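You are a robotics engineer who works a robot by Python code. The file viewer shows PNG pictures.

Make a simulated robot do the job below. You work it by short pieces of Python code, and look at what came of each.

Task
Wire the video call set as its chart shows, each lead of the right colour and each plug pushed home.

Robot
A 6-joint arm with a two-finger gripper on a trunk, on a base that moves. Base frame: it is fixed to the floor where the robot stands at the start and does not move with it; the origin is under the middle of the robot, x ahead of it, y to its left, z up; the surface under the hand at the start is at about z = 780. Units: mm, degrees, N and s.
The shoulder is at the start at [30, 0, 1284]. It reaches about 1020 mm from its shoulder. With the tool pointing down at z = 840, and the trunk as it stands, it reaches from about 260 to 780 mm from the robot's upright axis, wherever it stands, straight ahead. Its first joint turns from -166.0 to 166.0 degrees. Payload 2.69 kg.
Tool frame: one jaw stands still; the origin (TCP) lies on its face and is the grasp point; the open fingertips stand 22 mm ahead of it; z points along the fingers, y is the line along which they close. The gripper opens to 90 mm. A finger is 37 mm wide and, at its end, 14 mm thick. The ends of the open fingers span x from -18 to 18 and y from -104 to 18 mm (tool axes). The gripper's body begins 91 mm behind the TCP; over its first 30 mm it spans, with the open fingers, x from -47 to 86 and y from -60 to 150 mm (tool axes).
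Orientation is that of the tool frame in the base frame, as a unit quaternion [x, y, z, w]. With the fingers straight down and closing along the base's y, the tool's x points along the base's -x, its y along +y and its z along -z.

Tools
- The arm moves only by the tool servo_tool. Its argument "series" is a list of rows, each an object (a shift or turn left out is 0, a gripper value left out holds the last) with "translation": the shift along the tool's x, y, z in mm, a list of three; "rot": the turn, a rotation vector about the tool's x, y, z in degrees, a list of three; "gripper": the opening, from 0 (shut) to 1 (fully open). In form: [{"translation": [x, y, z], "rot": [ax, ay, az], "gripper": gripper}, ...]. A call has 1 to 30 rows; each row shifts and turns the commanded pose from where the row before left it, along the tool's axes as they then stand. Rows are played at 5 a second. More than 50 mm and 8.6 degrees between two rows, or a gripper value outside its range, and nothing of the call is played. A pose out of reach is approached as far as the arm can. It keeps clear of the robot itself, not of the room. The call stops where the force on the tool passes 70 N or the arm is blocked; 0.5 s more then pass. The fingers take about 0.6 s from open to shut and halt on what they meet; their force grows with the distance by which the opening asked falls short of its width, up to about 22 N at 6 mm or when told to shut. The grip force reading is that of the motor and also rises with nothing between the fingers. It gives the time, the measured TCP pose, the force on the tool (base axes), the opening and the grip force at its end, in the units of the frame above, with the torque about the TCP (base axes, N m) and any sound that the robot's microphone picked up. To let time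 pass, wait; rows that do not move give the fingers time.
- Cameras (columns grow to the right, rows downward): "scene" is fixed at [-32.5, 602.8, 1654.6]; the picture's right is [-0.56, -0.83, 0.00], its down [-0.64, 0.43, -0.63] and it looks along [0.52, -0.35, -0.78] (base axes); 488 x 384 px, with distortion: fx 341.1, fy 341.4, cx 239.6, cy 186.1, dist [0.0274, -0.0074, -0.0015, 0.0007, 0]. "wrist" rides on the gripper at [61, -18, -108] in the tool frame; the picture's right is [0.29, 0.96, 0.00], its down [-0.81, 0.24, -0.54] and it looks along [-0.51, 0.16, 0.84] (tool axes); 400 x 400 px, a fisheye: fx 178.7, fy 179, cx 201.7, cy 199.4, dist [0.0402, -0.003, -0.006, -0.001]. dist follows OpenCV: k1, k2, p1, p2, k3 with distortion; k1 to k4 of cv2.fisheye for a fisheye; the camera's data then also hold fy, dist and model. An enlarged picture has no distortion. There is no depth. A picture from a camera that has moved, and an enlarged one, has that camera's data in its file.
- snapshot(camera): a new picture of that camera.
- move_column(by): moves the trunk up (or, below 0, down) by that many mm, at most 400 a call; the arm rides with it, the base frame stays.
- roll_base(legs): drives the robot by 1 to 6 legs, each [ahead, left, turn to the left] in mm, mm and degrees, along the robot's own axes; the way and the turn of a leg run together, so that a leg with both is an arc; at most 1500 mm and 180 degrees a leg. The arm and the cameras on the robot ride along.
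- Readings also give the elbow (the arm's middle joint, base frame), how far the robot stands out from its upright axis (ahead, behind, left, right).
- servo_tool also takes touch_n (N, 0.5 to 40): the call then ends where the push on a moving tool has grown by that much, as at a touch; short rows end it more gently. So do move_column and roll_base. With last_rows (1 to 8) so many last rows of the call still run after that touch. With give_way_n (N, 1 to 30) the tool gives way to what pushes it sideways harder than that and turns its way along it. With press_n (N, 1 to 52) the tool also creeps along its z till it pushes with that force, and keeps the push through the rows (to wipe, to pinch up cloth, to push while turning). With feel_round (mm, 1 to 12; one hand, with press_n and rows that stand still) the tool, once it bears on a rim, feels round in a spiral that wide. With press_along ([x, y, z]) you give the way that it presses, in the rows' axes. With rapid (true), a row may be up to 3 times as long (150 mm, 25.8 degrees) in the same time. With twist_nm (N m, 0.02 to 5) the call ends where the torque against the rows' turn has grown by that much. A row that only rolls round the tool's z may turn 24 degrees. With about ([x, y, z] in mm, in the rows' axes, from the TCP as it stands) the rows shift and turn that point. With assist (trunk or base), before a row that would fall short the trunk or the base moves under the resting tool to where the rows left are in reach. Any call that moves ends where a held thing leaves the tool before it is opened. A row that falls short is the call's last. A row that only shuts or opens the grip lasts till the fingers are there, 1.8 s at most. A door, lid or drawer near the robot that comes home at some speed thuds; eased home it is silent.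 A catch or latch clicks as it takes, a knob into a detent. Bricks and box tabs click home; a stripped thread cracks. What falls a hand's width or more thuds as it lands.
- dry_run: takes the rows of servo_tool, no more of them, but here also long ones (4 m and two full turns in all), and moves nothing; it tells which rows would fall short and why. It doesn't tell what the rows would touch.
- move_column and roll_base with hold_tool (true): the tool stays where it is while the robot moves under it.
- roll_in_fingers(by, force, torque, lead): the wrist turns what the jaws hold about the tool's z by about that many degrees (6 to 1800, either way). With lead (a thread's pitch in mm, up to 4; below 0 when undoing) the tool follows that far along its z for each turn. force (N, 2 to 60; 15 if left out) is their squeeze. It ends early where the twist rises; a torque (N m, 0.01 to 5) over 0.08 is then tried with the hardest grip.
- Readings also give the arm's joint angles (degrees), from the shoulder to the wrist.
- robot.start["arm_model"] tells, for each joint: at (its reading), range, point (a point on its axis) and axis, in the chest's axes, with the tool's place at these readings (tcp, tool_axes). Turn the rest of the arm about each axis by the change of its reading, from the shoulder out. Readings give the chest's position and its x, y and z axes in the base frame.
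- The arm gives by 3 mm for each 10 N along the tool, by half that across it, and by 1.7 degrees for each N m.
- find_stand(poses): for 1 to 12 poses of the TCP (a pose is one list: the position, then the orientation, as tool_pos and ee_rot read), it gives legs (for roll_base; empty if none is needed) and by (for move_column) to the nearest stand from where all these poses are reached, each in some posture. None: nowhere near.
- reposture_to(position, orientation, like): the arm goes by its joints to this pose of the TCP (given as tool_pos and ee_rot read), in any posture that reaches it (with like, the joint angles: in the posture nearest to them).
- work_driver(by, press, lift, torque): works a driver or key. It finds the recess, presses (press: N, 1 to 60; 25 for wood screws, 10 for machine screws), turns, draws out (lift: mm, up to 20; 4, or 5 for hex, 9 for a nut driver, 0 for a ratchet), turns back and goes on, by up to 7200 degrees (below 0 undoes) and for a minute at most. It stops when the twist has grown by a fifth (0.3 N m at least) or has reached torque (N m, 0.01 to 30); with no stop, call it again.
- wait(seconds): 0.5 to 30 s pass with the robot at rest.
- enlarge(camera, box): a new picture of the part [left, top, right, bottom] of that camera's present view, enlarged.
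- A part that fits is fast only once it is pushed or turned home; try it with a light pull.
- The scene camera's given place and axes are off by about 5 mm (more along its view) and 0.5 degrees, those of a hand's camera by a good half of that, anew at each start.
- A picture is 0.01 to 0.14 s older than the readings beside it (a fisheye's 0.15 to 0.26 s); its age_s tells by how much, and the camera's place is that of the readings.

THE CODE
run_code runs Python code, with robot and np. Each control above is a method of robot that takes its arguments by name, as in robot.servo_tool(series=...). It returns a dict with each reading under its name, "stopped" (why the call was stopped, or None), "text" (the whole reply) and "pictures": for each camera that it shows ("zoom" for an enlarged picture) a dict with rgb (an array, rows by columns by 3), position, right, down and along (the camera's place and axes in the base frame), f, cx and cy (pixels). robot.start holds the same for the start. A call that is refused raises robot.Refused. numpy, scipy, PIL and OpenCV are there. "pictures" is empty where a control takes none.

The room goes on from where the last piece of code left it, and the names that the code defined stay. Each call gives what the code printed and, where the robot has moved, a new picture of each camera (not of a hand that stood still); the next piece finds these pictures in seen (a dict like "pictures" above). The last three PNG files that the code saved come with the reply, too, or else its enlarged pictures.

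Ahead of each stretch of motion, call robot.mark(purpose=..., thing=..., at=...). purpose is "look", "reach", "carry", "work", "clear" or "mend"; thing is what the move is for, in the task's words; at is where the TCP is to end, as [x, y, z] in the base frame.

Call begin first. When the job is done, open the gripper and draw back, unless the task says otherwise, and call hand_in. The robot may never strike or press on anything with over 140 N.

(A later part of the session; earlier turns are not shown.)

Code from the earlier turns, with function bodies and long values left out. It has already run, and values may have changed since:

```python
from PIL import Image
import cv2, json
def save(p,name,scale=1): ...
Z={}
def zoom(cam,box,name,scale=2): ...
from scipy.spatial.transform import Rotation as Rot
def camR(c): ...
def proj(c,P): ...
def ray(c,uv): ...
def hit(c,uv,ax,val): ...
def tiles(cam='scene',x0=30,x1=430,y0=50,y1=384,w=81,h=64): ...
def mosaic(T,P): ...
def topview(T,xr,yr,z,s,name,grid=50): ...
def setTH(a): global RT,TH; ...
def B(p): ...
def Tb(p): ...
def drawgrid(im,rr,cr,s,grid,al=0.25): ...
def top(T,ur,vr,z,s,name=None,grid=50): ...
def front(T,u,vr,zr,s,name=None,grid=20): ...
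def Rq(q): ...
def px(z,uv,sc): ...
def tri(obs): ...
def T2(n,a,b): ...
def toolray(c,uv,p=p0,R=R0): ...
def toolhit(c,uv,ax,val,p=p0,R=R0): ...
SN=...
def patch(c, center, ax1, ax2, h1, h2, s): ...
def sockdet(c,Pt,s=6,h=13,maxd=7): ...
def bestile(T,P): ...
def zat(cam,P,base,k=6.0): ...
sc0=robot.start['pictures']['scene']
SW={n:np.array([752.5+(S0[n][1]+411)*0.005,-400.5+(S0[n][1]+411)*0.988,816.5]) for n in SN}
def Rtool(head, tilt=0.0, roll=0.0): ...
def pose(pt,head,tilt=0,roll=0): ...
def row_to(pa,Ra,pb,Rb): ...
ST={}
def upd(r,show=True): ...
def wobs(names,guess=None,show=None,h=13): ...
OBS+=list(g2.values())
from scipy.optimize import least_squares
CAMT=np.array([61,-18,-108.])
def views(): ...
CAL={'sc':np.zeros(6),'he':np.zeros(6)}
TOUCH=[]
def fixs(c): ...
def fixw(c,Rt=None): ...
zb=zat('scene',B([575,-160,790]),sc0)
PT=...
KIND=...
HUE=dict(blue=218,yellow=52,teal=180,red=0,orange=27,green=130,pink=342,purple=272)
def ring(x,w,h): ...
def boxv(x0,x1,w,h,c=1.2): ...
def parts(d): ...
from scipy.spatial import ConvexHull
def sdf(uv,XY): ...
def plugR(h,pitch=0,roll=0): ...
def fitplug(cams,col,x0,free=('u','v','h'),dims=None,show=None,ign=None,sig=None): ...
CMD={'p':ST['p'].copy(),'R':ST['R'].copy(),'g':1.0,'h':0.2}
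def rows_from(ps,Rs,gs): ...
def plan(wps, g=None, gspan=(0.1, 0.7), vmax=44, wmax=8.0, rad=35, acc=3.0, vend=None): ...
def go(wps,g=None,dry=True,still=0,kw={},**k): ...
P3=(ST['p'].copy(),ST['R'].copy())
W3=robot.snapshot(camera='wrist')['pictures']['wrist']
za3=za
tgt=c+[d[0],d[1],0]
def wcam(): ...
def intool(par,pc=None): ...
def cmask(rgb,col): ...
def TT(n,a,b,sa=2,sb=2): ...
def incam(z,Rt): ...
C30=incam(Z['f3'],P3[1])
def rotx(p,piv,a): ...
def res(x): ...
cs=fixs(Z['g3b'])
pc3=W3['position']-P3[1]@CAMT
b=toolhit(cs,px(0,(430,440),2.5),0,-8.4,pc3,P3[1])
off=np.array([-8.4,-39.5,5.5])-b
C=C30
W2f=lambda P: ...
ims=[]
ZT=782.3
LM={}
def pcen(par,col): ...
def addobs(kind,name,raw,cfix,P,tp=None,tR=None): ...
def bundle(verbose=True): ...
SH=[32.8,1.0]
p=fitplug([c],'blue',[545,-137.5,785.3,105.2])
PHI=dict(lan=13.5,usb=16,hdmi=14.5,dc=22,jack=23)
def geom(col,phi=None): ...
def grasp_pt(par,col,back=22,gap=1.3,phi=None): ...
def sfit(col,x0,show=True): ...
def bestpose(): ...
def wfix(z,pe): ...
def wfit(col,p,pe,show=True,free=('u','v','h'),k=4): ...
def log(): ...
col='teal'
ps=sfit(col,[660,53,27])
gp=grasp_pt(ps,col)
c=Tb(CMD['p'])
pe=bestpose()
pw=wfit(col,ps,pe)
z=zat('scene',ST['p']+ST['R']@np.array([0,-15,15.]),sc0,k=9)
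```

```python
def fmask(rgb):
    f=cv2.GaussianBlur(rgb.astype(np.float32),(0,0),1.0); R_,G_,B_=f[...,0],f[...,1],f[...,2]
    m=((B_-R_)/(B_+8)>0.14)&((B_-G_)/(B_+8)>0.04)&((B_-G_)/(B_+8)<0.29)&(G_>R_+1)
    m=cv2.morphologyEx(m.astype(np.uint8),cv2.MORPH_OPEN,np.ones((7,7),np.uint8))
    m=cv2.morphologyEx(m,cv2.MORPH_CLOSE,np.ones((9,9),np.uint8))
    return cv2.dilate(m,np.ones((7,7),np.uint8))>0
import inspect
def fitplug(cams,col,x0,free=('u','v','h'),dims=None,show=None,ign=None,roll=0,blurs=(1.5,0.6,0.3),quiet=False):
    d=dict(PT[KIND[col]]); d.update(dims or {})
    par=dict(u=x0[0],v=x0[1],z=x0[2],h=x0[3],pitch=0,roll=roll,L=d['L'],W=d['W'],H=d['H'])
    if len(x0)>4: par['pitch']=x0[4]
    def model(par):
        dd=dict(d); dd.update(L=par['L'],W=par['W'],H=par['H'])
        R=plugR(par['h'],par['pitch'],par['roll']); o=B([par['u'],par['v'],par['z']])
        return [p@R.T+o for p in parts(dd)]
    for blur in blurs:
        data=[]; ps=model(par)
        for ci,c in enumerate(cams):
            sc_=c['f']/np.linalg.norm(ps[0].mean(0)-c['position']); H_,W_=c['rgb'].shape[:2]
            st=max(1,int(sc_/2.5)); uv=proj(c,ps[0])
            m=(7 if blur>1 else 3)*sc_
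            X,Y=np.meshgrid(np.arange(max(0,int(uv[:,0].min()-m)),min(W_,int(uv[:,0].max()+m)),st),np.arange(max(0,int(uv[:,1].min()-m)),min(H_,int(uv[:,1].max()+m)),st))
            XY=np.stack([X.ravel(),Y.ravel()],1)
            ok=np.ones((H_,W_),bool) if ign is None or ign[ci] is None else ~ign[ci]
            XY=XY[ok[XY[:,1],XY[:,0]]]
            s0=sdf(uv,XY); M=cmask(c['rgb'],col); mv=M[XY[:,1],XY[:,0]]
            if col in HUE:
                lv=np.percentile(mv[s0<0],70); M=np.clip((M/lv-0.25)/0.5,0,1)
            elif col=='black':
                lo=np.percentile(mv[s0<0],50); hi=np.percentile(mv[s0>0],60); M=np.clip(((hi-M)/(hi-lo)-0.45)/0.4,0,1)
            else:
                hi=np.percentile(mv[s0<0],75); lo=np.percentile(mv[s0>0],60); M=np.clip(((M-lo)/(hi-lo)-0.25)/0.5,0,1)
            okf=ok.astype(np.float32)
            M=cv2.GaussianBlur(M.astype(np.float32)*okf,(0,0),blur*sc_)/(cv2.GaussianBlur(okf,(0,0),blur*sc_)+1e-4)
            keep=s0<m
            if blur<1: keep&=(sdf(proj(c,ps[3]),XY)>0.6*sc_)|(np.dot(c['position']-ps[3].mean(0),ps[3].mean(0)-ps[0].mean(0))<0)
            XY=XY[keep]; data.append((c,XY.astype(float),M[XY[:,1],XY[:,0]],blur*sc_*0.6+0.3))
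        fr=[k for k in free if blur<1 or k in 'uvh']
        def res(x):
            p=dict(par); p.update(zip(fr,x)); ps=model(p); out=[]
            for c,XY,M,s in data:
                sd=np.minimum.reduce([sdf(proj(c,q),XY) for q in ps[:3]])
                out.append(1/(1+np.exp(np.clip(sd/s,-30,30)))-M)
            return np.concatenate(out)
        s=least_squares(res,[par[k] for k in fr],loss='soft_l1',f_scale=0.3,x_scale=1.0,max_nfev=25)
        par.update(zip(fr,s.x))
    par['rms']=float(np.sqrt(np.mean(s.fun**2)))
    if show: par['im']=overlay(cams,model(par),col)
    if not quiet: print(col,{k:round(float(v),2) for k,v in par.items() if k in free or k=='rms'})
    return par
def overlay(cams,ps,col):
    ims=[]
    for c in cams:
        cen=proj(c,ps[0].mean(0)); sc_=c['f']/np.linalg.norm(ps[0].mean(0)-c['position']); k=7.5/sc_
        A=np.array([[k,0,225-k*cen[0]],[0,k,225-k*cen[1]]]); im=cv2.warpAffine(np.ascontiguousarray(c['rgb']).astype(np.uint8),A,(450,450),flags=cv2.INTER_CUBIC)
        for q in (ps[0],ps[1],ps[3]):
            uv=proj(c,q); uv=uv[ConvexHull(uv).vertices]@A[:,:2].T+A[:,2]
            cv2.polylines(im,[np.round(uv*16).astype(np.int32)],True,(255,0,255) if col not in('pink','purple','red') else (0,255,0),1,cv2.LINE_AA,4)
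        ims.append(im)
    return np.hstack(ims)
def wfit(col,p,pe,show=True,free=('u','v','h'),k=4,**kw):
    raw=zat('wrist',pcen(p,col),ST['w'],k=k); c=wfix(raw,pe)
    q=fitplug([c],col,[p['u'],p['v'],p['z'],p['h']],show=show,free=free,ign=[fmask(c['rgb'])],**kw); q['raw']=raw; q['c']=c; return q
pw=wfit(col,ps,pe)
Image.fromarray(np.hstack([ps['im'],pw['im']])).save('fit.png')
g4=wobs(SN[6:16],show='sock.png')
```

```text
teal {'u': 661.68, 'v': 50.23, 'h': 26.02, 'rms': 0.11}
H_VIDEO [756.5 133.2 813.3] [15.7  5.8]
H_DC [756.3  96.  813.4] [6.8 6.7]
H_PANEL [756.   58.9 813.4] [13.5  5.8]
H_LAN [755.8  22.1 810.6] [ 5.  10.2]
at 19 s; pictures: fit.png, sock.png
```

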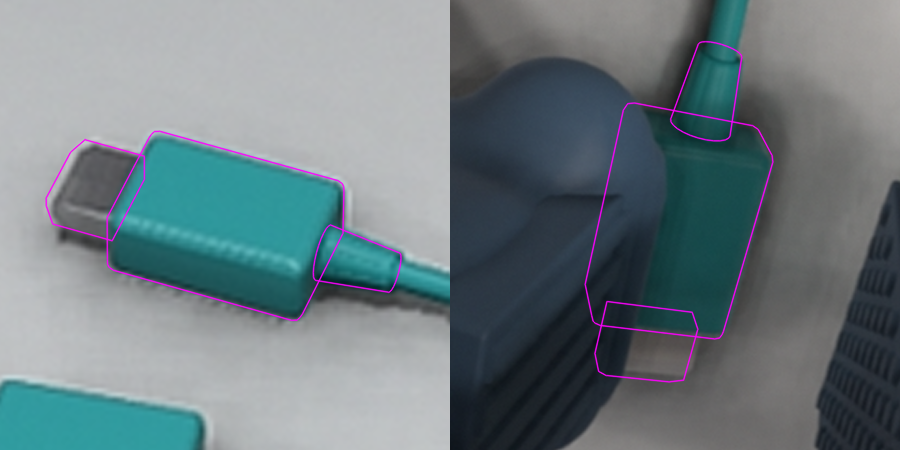

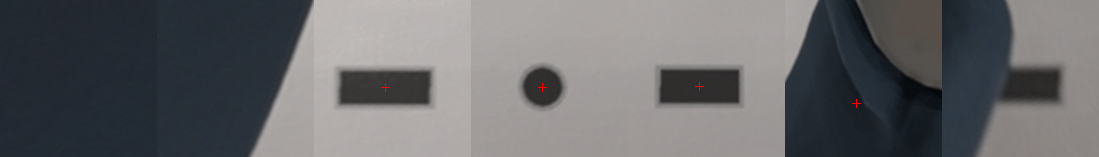

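```python
OBS+=[g4[n] for n in ('H_VIDEO','H_DC','H_PANEL')]
def addlm(name,col,ps,pw):
    addobs('scene',name,ps['raw'],ps['c'],pcen(ps,col)); addobs('wrist',name,pw['raw'],pw['c'],pcen(pw,col),ST['p'].copy(),ST['R'].copy())
    LM[name]=(Tb(pcen(pw,col)),PT[KIND[col]]['H']/2)
addlm('teal1','teal',ps,pw)
SH=[34,3.0]
bundle()
ps=sfit(col,[660,53,27]); pw=wfit(col,ps,pe)
```

```text
cost 27.6 n 253
scene [ 0.44  3.21 -1.4  -0.03 -0.09 -0.23] +- [3.93 2.36 4.72 0.14 0.26 0.15]
hand [ 0.72 -1.35 -2.39 -0.12  0.11  0.07] +- [0.93 0.56 1.26 0.08 0.14 0.17]
plane [753.57   6.45 817.01 781.97] +- [1.17 3.1  0.91 0.71]
v [ 583.5  511.9  474.9  396.3  311.3  242.4  205.4  168.3  131.3   94.4
   57.4   20.6  -44.9  -81.9 -149.7 -186.6 -254.4 -291.3 -364.1 -401. ] +- 1.25
[[ 0.19 -0.17 -0.41 -0.04  0.03 -0.01]
 [ 0.18  0.31 -0.46  0.01  0.01  0.02]
 [-0.52 -0.38  0.69  0.02 -0.01 -0.02]
 [ 0.48 -0.19 -0.18 -0.01 -0.03 -0.01]
 [-0.36  0.38  0.85  0.06 -0.01  0.  ]]
teal {'u': 653.34, 'v': 61.49, 'h': 48.11, 'rms': 0.52}
teal {'u': 660.47, 'v': 50.52, 'h': 26.24, 'rms': 0.08}
at 19 s; pictures: 213_zoom.png, 214_zoom.png
```

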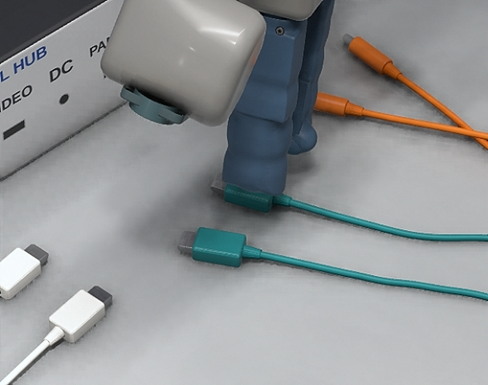

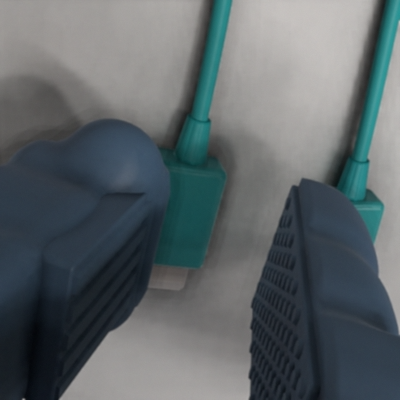

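```python
SH=[35,0.7]
gp=grasp_pt(pw,col); d=gp-Tb(pe); print(gp,d)
c=Tb(CMD['p']); T_=c+d+[0,0,-0.4]
ps_,Rs_,gs_,Q=plan([(T_+[0,0,14],pw['h'],0,-16),(T_+[0,0,2.5],pw['h'],0,-16)],vmax=14,acc=2,rad=8)
ps_+= [B(T_+[0,0,1.5]),B(T_+[0,0,0.3]),B(T_+[0,0,-1.0]),B(T_+[0,0,-1.2]),B(T_+[0,0,-1.2])]; Rs_+=[Rs_[-1]]*5; gs_+=[19.5/90,16/90,None,12.5/90,None]
r=upd(robot.servo_tool(series=rows_from(ps_,Rs_,gs_)+[{},{}])); CMD.update(p=ps_[-1],R=Rs_[-1],h=pw['h'],g=12.5/90); print(r.get('mean force'))
pe=bestpose(); log()
z=zat('scene',ST['p']+ST['R']@np.array([0,-15,15.]),sc0,k=10); save(z,'s.png',2)
za=zat('wrist',ST['p']+ST['R']@np.array([-8,-10,15.]),ST['w'],k=4); save(za,'za.png',2)
```

```text
[637.68060177  46.99903093 803.03430128] [  0.69051363  -2.46428006 -27.51064055]
t=26.4 tcp(T) [638.3  47.6 807. ] yaw/pitch/roll [26.26  0.03 15.56] F(T) [ 0.4 -1.3 10.9] M [-0.11 -0.15  0.02] w 10.5 gf 0.1 stop None
[0.13, -1.14, 11.29]
  cmd [638.1  47.9 803.9] read [638.3  47.6 807. ] cam [637.9  46.5 806.1]
at 26 s; pictures: scene, wrist, s.png, za.png
```

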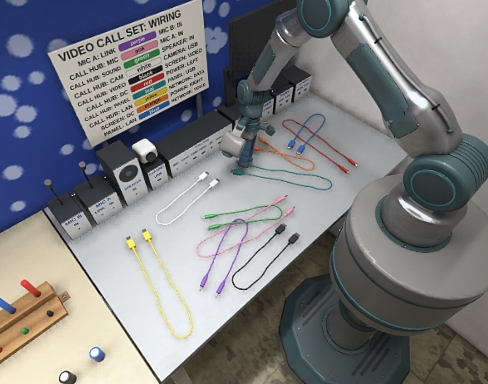

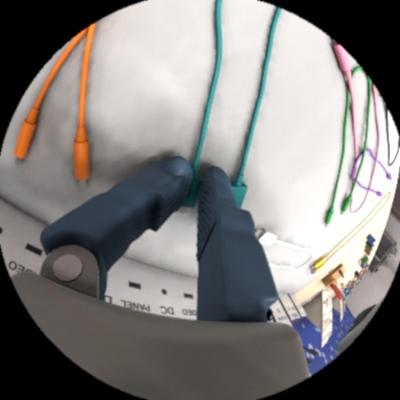

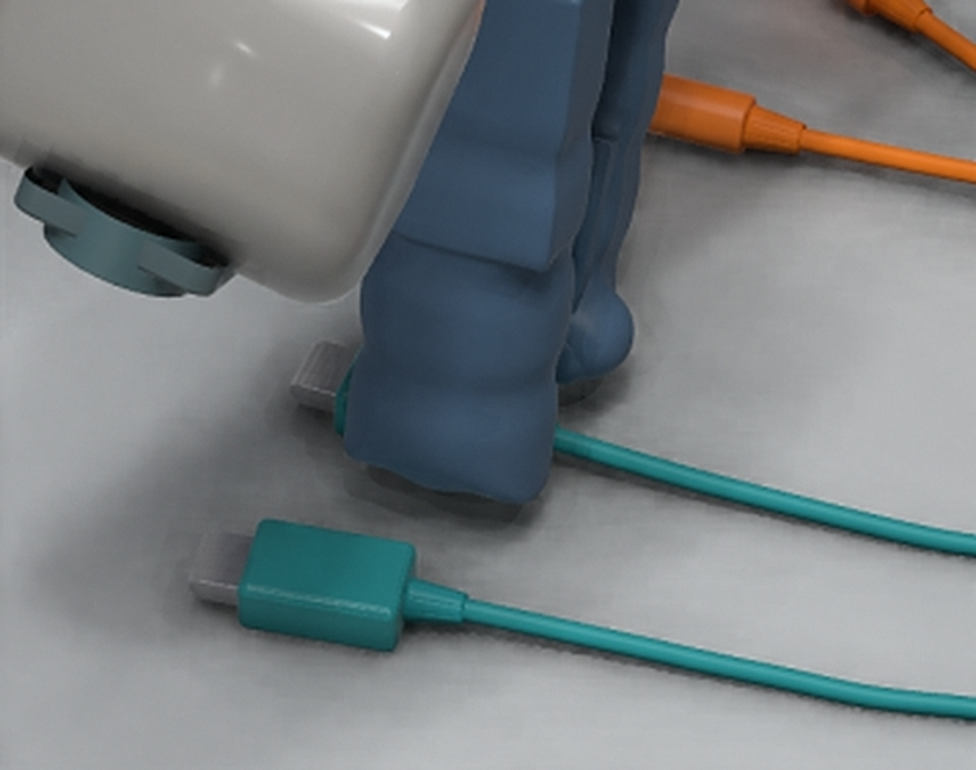

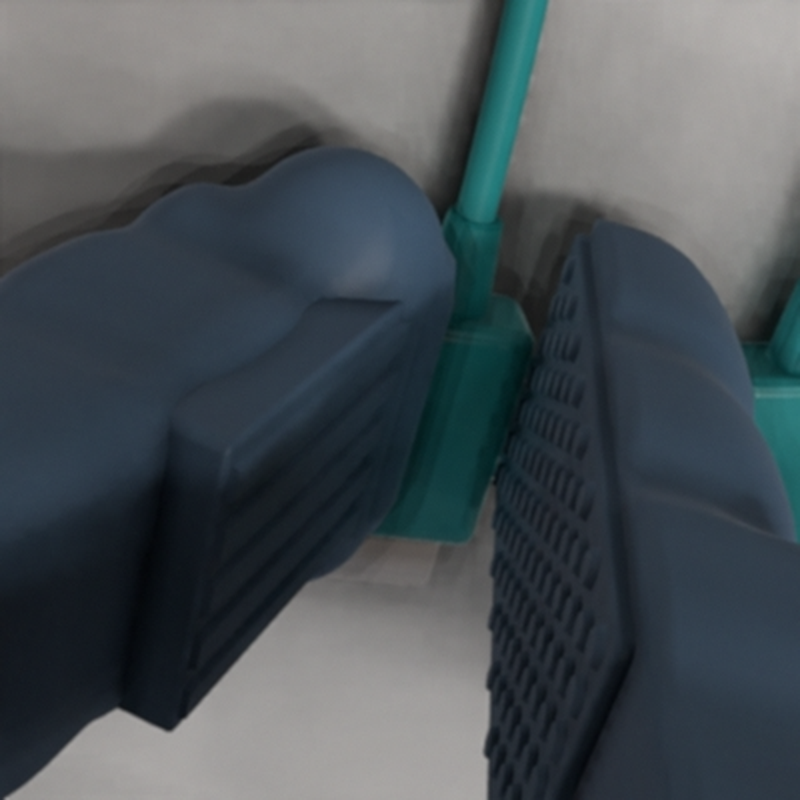

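```python
robot.mark(purpose='mend',thing='teal lead, first plug: grip it lower',at=[float(x) for x in B([638,47,803])])
c=Tb(CMD['p'])
ps_=[B(c+[0,0,3]),B(c+[0,0,6]),B(c+[0,0,8])]; Rs_=[Rtool(pw['h'],0,-17),Rtool(pw['h'],0,-18),Rtool(pw['h'],0,-18)]; gs_=[None,None,23/90]
r=upd(robot.servo_tool(series=rows_from(ps_,Rs_,gs_)+[{},{}])); CMD.update(p=ps_[-1],R=Rs_[-1],roll=-18,g=23/90); print(r.get('mean force'))
pe=bestpose(); log()
pw2=wfit(col,pw,pe); save({'rgb':pw2['im']},'fit.png',1.5)
```

```text
t=27.6 tcp(T) [637.2  48.3 811.1] yaw/pitch/roll [26.5   0.22 17.93] F(T) [ 0.7 -0.1  0.3] M [ 0.02 -0.01 -0.01] w 22.1 gf 0.1 stop None
[0.32, 0.28, 0.33]
  cmd [638.1  47.9 811.9] read [637.2  48.3 811.1] cam [638.4  47.8 808.9]
teal {'u': 665.99, 'v': 53.77, 'h': 27.1, 'rms': 0.21}
at 28 s; pictures: scene, wrist, fit.png
```

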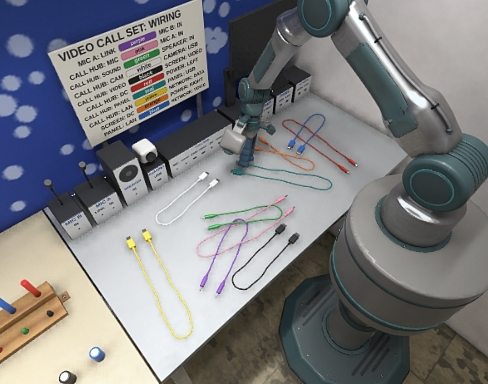

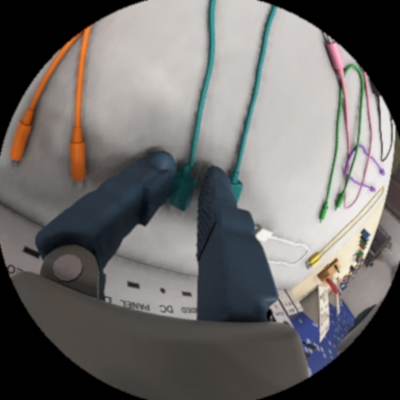

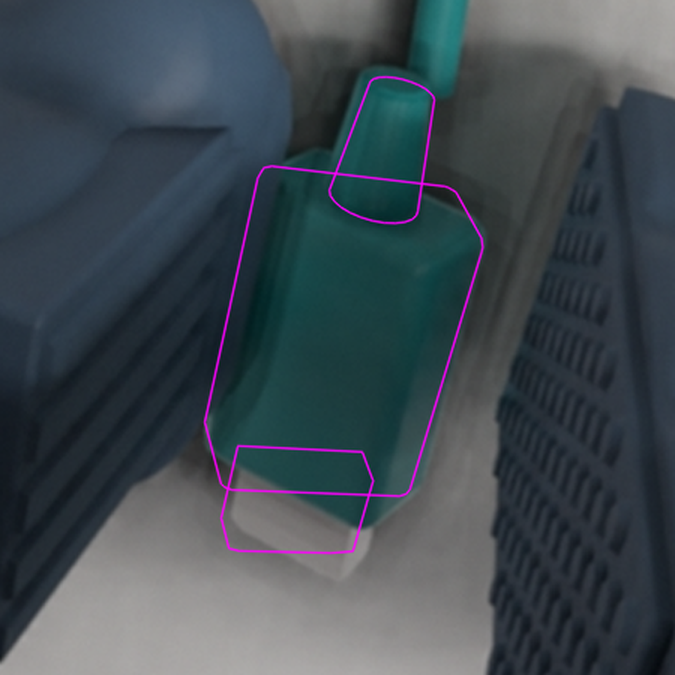

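```python
wcam()
z=zat('scene',B([650,50,790]),sc0,k=12); save(z,'s.png',2)
za=zat('wrist',B([645,45,788]),ST['w'],k=4); save(za,'za.png',2); print(za['age_s'])
```

```text
0.191
at 28 s; pictures: s.png, za.png
```

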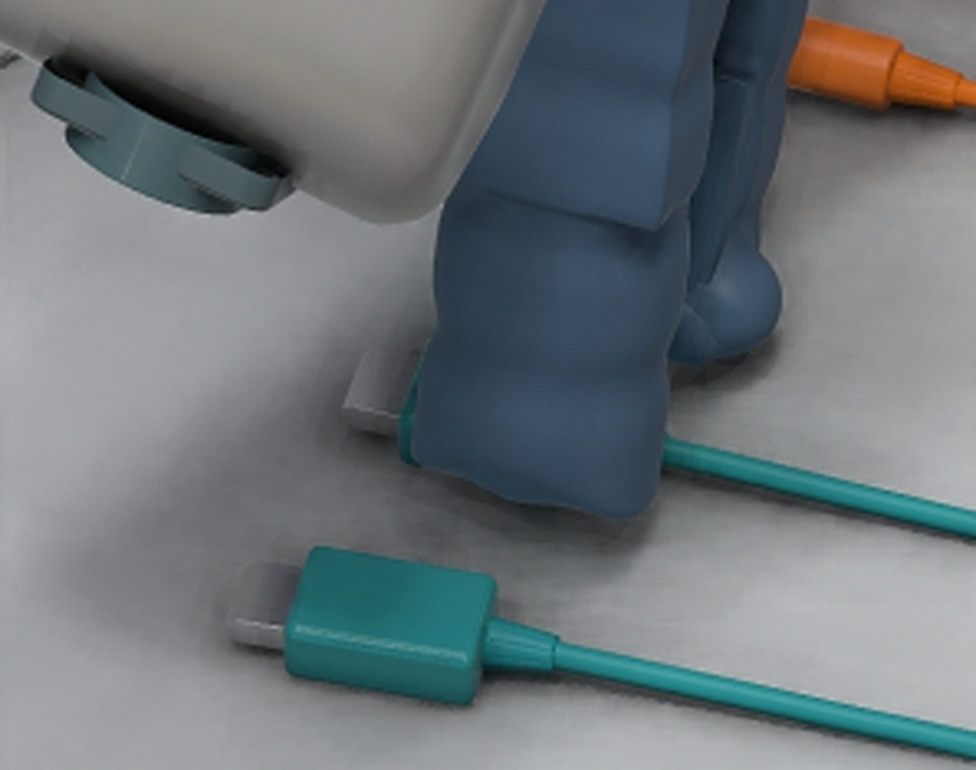

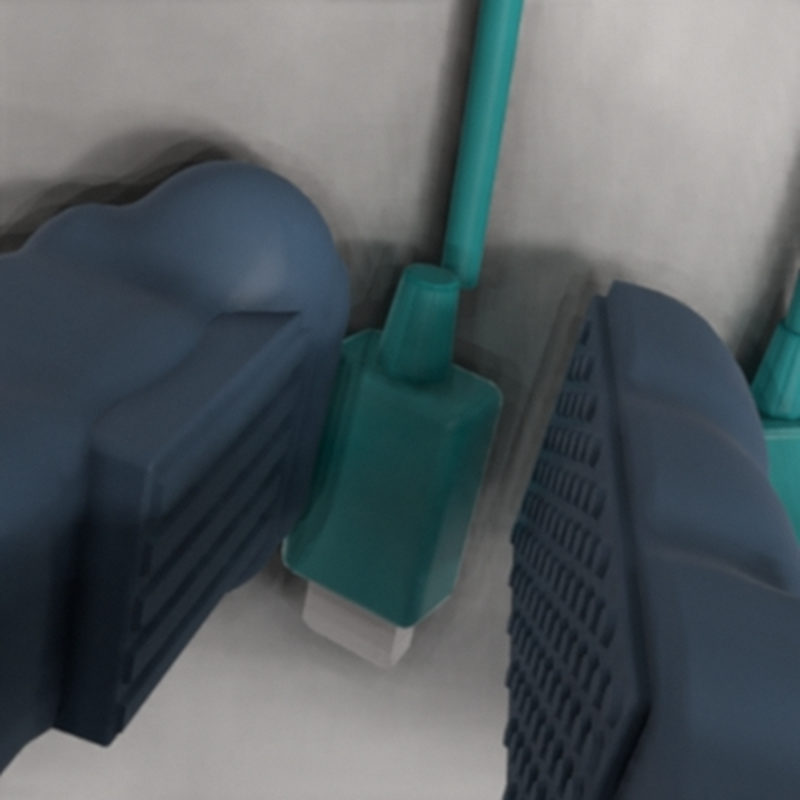

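```python
r=upd(robot.wait(seconds=0.5))
pe=bestpose(); log()
pw2=wfit(col,pw,pe)
z=zat('scene',B([650,50,790]),sc0,k=12); save(z,'s.png',2)
save(pw2['raw'],'za.png',2)
```

```text
t=28.1 tcp(T) [637.2  48.2 811.4] yaw/pitch/roll [26.5   0.22 17.93] F(T) [-0.3 -0.1  0.4] M [0.01 0.03 0.  ] w 22.1 gf 0.0 stop None
  cmd [638.1  47.9 811.9] read [637.2  48.2 811.4] cam [638.5  47.6 809.1]
teal {'u': 661.43, 'v': 57.02, 'h': 31.95, 'rms': 0.09}
at 28 s; pictures: scene, wrist, s.png, za.png
```

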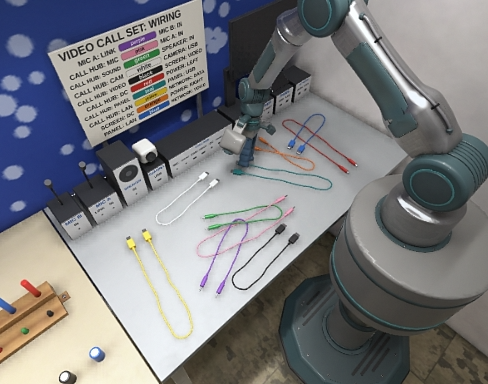

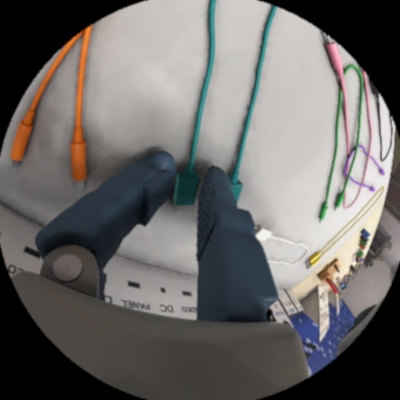

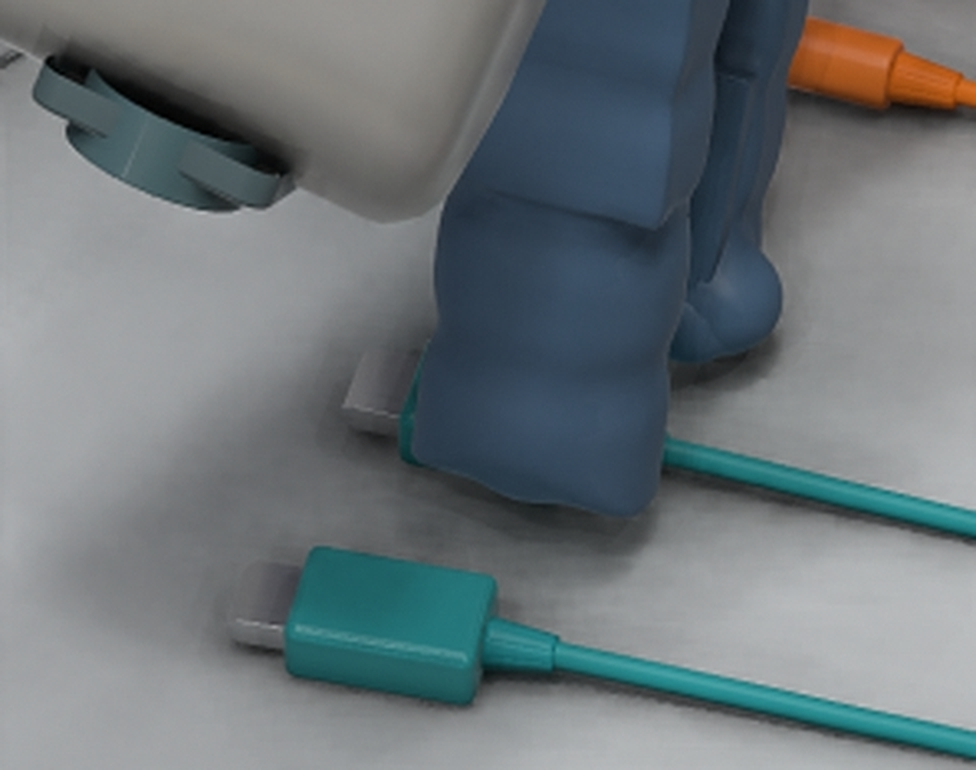

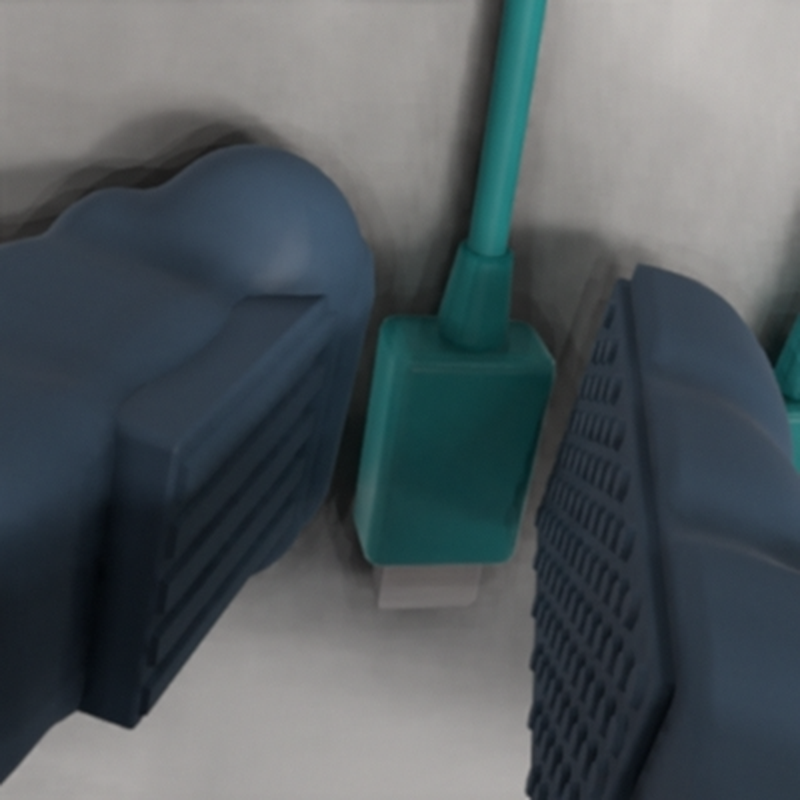

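```python
pw=pw2; gp=grasp_pt(pw,col,phi=18,gap=1.2); print(gp)
T_=gp.copy(); T_[2]=803.0
r=go([(T_+[0,0,7],pw['h'],0,-18),(T_,pw['h'],0,-18)],vmax=4,acc=1.5,rad=2,still=3,dry=False); print(r.get('mean force'))
def contact(r,h):
    F=Tb(r.get('mean force') or r['wrist_force']); M=Tb(r['wrist_torque'])*1000; a=np.radians(h); Rz=np.array([[np.cos(a),np.sin(a),0],[-np.sin(a),np.cos(a),0],[0,0,1]])
    F=Rz@F; M=Rz@M; rz=-21
    print('  F fwd/left/up',F.round(1),'contact fwd %.1f left %.1f'%((rz*F[0]-M[1])/F[2],(M[0]+rz*F[1])/F[2]))
contact(r,pw['h'])
pe=bestpose(); log()
z=zat('scene',B([650,50,790]),sc0,k=12); save(z,'s.png',2)
za=zat('wrist',B([645,45,788]),ST['w'],k=4); save(za,'za.png',2)
```

```text
[639.32215675  50.88809246 802.75971787]
t=29.5 tcp(T) [637.7  50.5 803.9] yaw/pitch/roll [31.77  0.09 17.69] F(T) [ 0.8 -1.3  7. ] M [-0.16 -0.13  0.05] w 21.5 gf 0.1 stop None
[0.56, -0.59, 6.89]
  F fwd/left/up [ 0.  -0.8  6.9] contact fwd 3.1 left -27.1
  cmd [639.3  50.9 803. ] read [637.7  50.5 803.9] cam [639.7  49.9 803. ]
at 30 s; pictures: scene, wrist, s.png, za.png
```

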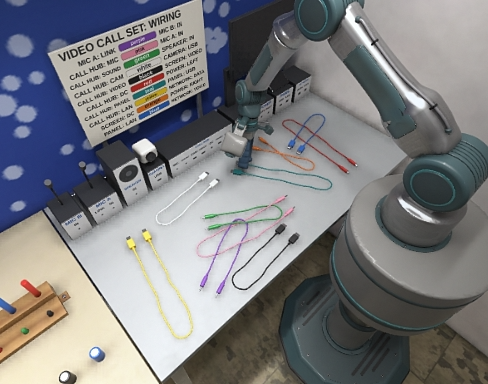

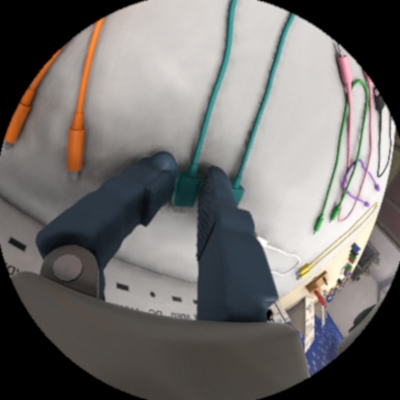

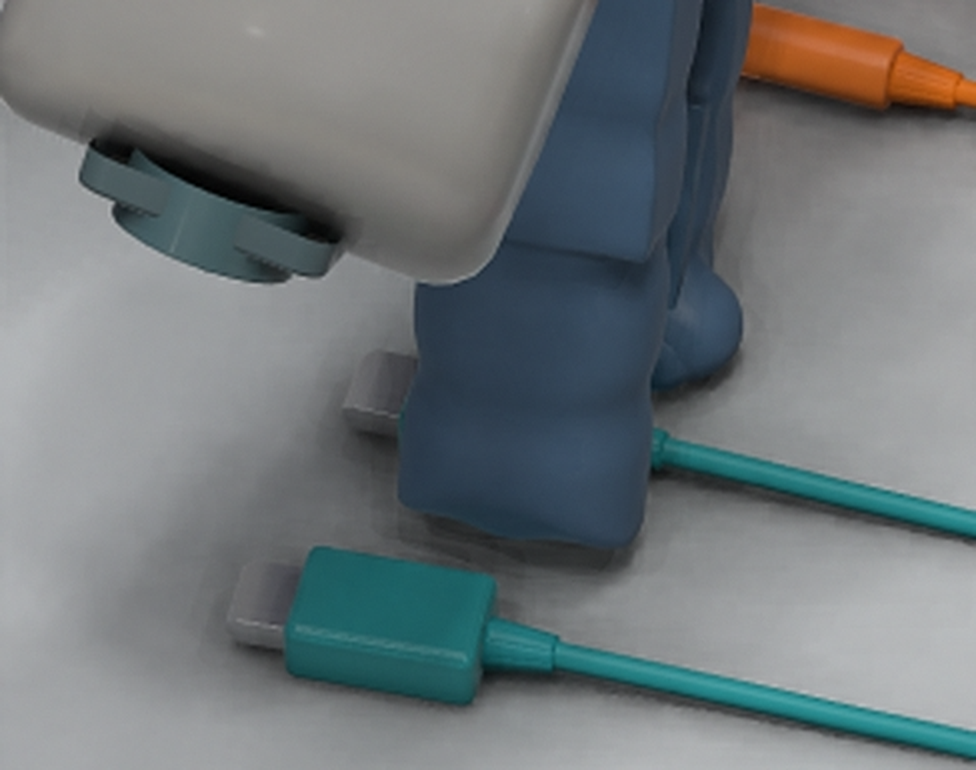

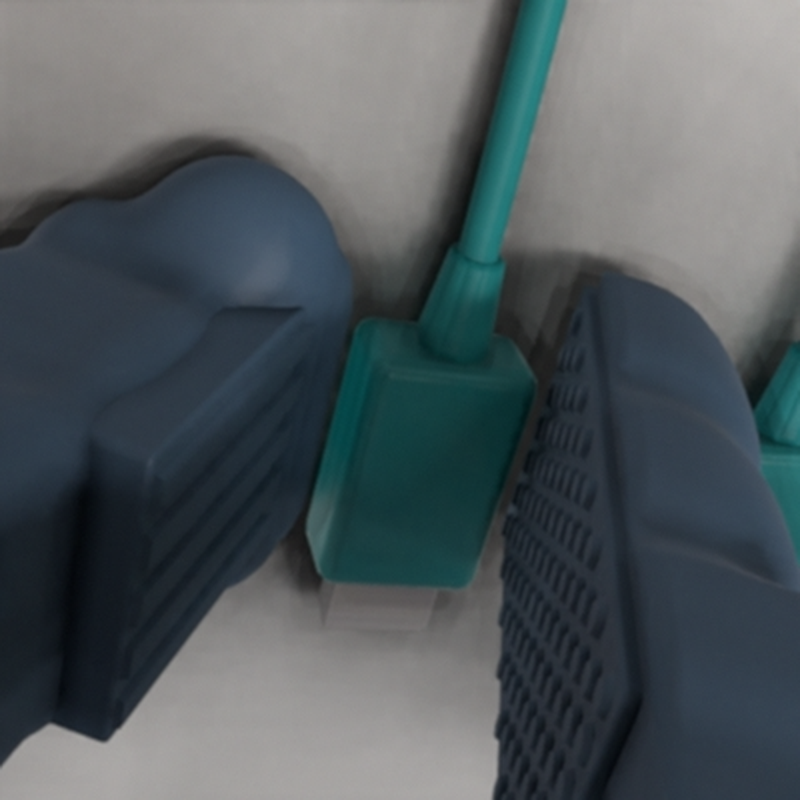

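```python
T_[2]=800.8
rows=rows_from([B(T_)],[CMD['R']],[18.5/90])+[{},{}]
r=upd(robot.servo_tool(series=rows)); CMD.update(p=B(T_),g=18.5/90); contact(r,pw['h'])
r=upd(robot.servo_tool(series=[{'gripper':14/90},{},{}])); CMD['g']=14/90; contact(r,pw['h'])
pe=bestpose(); log()
za=zat('wrist',B([645,45,788]),ST['w'],k=4); save(za,'za.png',2)
```

```text
t=30.2 tcp(T) [638.   49.3 801.1] yaw/pitch/roll [31.87  0.05 17.44] F(T) [-0.2 -3.5  5.9] M [-0.18 -0.1  -0.01] w 17.9 gf 0.0 stop None
  F fwd/left/up [-0.9 -3.1  5.9] contact fwd 2.4 left -23.9
t=31.4 tcp(T) [638.3  49.6 800.9] yaw/pitch/roll [32.18  0.39 17.7 ] F(T) [-0.  -2.8  5.3] M [ 0.01 -0.03 -0.01] w 16.6 gf 12.2 stop None
  F fwd/left/up [-1.8 -2.5  6.2] contact fwd 10.9 left 6.6
  cmd [639.3  50.9 800.8] read [638.3  49.6 800.9] cam [639.2  49.3 799.8]
at 31 s; pictures: scene, wrist, za.png
```

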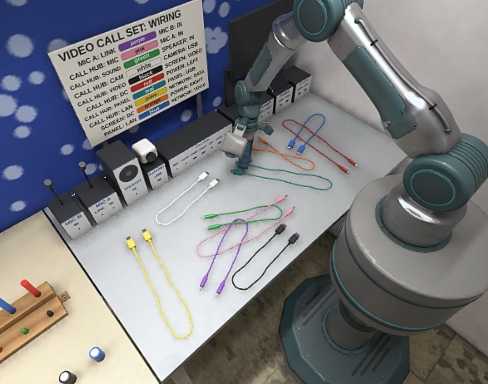

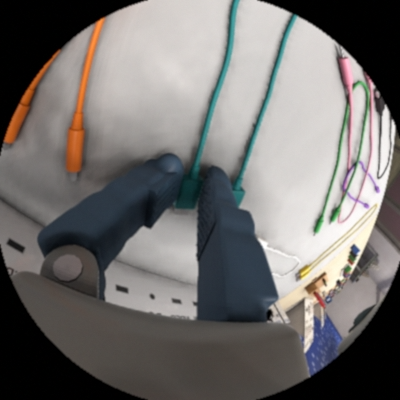

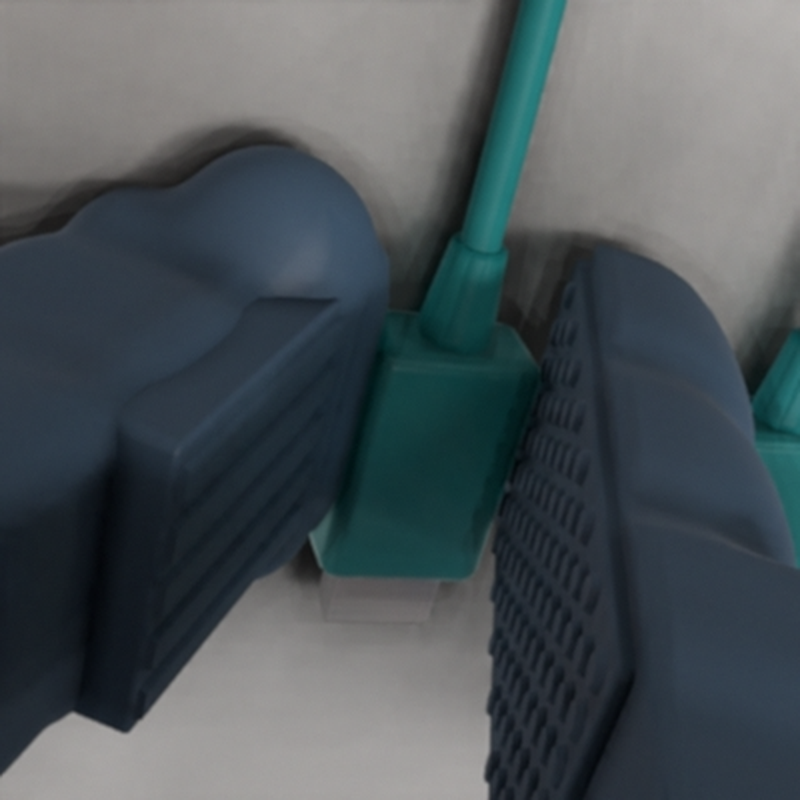

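```python
q0=wfit(col,pw,pe)
def inhand(q,pe): 
    return ST['R'].T@(B([q['u'],q['v'],q['z']])-pe), ST['R'].T@plugR(q['h'],q['pitch'],q['roll'])
IH0=inhand(q0,pe); print(IH0[0].round(2))
robot.mark(purpose='carry',thing='teal lead, first plug to PANEL: USB',at=[float(x) for x in B([731,-249,832])])
c=Tb(CMD['p'])
r=go([(c+[0,0,12],CMD['h'],0,-18),(c+[-12,-10,50],CMD['h']-5,0,-18)],vmax=16,acc=3,rad=10,still=2)
pe=bestpose(); log()
def predict(IH,pe):
    P=Tb(pe+ST['R']@IH[0]); e=Rot.from_matrix(RT.T@ST['R']@IH[1]).as_euler('ZYX',degrees=True)
    return dict(u=P[0],v=P[1],z=P[2],h=e[0],pitch=e[1],roll=e[2])
def hfit(col,IH,pe,free=('u','v','h'),k=4.5,blurs=(0.8,0.4)):
    p=predict(IH,pe); raw=zat('wrist',pcen(p,col),ST['w'],k=k); c=wfix(raw,pe)
    q=fitplug([c],col,[p['u'],p['v'],p['z'],p['h'],p['pitch']],roll=p['roll'],show=True,free=free,ign=[fmask(c['rgb'])],blurs=blurs); q['raw']=raw; q['c']=c
    print('  predicted',{k_:round(float(v),2) for k_,v in p.items()}); return q
q1=hfit(col,IH0,pe)
save({'rgb':np.hstack([q0['im'],q1['im']])},'fit.png',1.6)
z=zat('scene',ST['p']+ST['R']@np.array([0,-15,15.]),sc0,k=12); save(z,'s.png',2)
```

```text
teal {'u': 660.4, 'v': 55.69, 'h': 31.96, 'rms': 0.09}
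[-21.75  -9.82  10.13]
t=33.4 tcp(T) [625.1  41.2 848.4] yaw/pitch/roll [26.87  0.23 17.71] F(T) [-1.3 -0.4 -0.3] M [ 0.03 -0.02 -0.03] w 16.6 gf 11.8 stop None
  cmd [627.3  40.9 850.8] read [625.1  41.2 848.4] cam [625.8  40.8 847.9]
teal {'u': 647.8, 'v': 45.05, 'h': 25.36, 'rms': 0.15}
  predicted {'u': 647.68, 'v': 45.21, 'z': 835.4, 'h': 26.65, 'pitch': -0.16, 'roll': 0.01}
at 33 s; pictures: scene, wrist, fit.png, s.png
```

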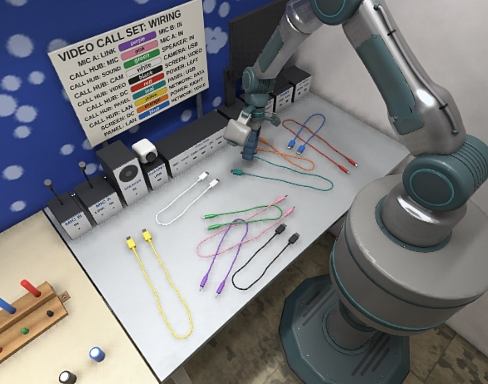

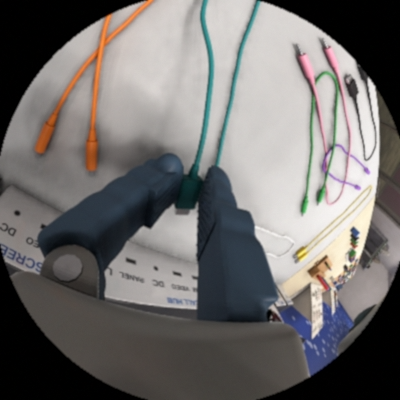

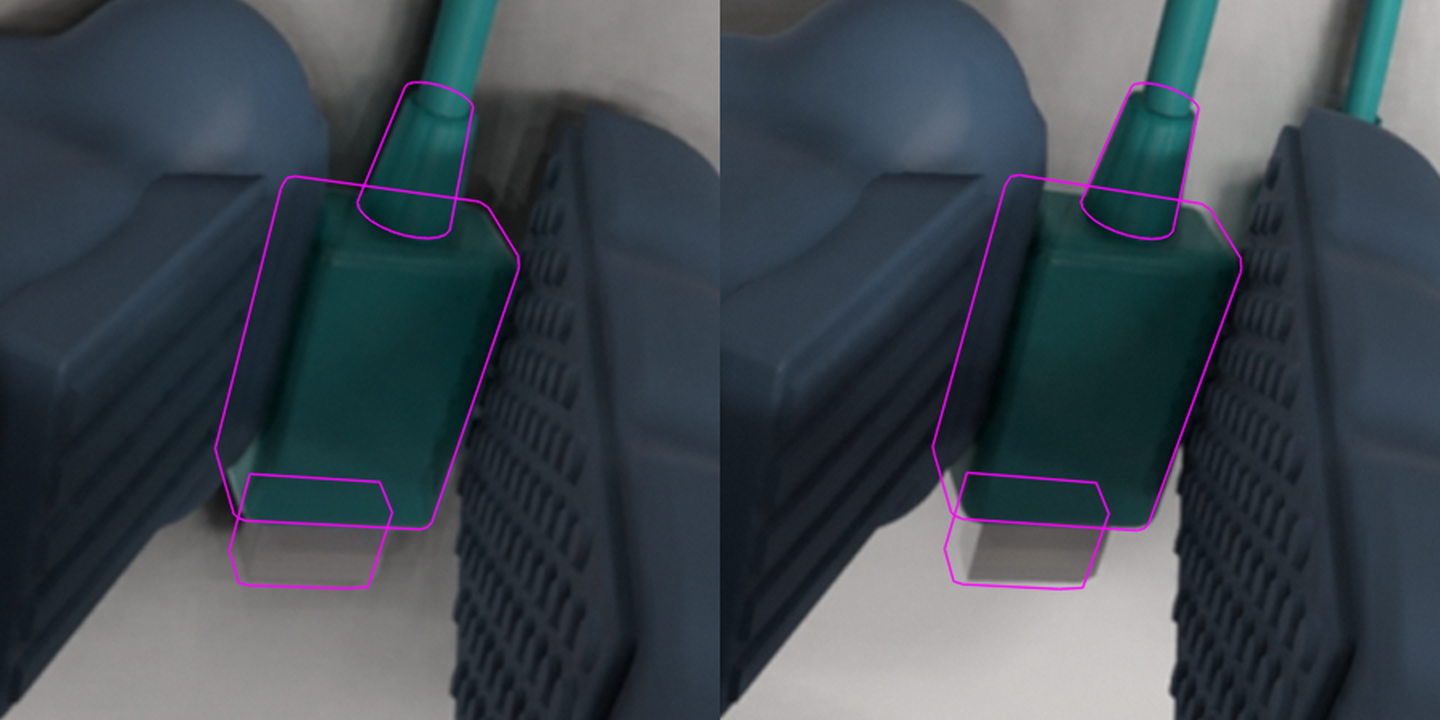

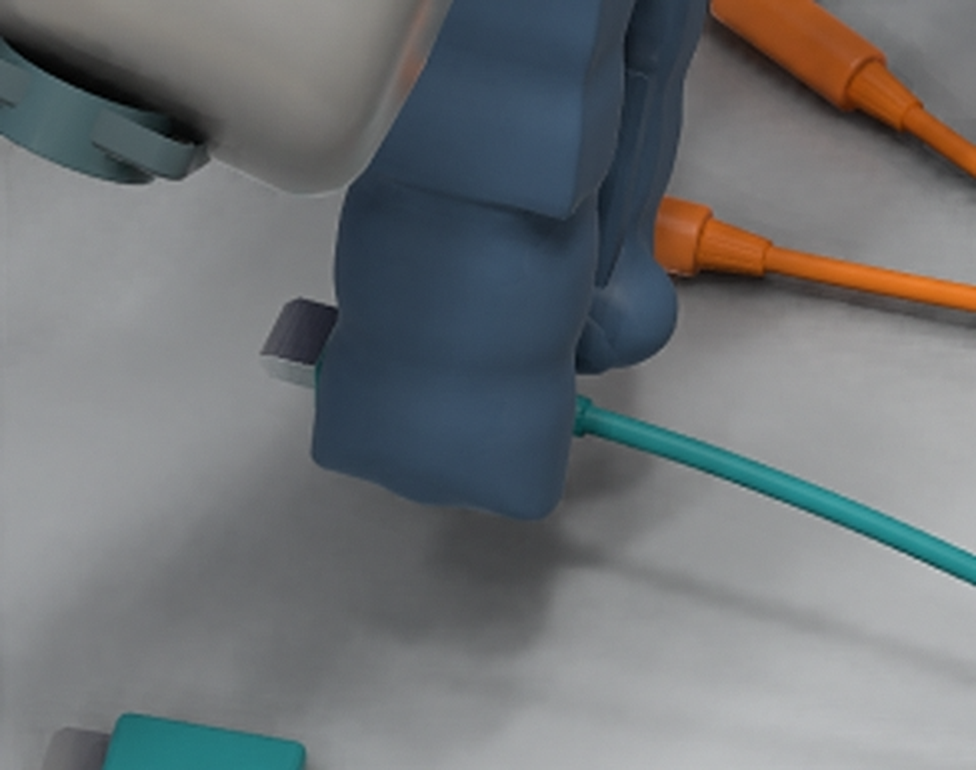

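```python
HS=-0.35
def tcp_for(sock,IH,dist,roll,col,head=HS,tilt=0):
    # TCP (table frame) that puts the nose tip 'dist' in front of the socket
    Rt=Rtool(head,tilt,roll); e=np.array([np.cos(np.radians(HS)),np.sin(np.radians(HS)),0])
    nose=IH[0]+IH[1]@np.array([PT[KIND[col]]['tl'],0,0])
    return SW[sock]-e*dist-Tb(Rt@nose)
IH=(IH0[0]+np.array([-0.6,0.1,1.0]),Rtool(0,0,-17.7).T@plugR(0))
pre=tcp_for('PN_USB',IH,7,-18,col); print(pre,SW['PN_USB'])
r=go([([570,-60,935],10,0,-18),([530,-215,935],0,0,-18),([590,-275,880],0,0,-18),(pre+[-40,-5,5],HS,0,-18),(pre,HS,0,-18)],rad=50,still=2)
pe=bestpose(); log()
q1=hfit(col,IH,pe)
zs=zat('scene',B(SW['PN_USB']+[-12,0,0]),sc0,k=12); save(zs,'s.png',2)
save(q1['raw'],'za.png',2)
g5=wobs(['P_LEFT','P_RIGHT','PN_USB','PN_LAN','N_DATA','N_VOICE','S_DC','S_VIDEO'],show='sock.png')
```

```text
[ 712.61313098 -248.35765278  830.60226881] [ 751.93058875 -254.40285605  817.01399535]
t=37.9 tcp(T) [ 709.3 -249.   830.3] yaw/pitch/roll [-0.13  0.16 17.78] F(T) [-0.1  0.7 -1.1] M [ 0.04 -0.01 -0.03] w 16.6 gf 11.7 stop None
  cmd [ 712.6 -248.4  830.6] read [ 709.3 -249.   830.3] cam [ 710.  -249.2  829.1]
teal {'u': 732.14, 'v': -254.99, 'h': -0.54, 'rms': 0.11}
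  predicted {'u': 731.93, 'v': -255.03, 'z': 816.06, 'h': -0.13, 'pitch': 0.16, 'roll': 0.08}
P_LEFT [ 752.6 -152.1  817.3] [6.7 6.7]
PN_USB [ 751.9 -254.5  817.5] [13.   5.8]
N_DATA [ 751.2 -362.7  817.1] [12.7  8.8]
S_DC [753.  -85.6 817.2] [6.7 6.5]
S_VIDEO [753.3 -49.5 817. ] [15.  6.]
at 38 s; pictures: scene, wrist, s.png, za.png, sock.png
```

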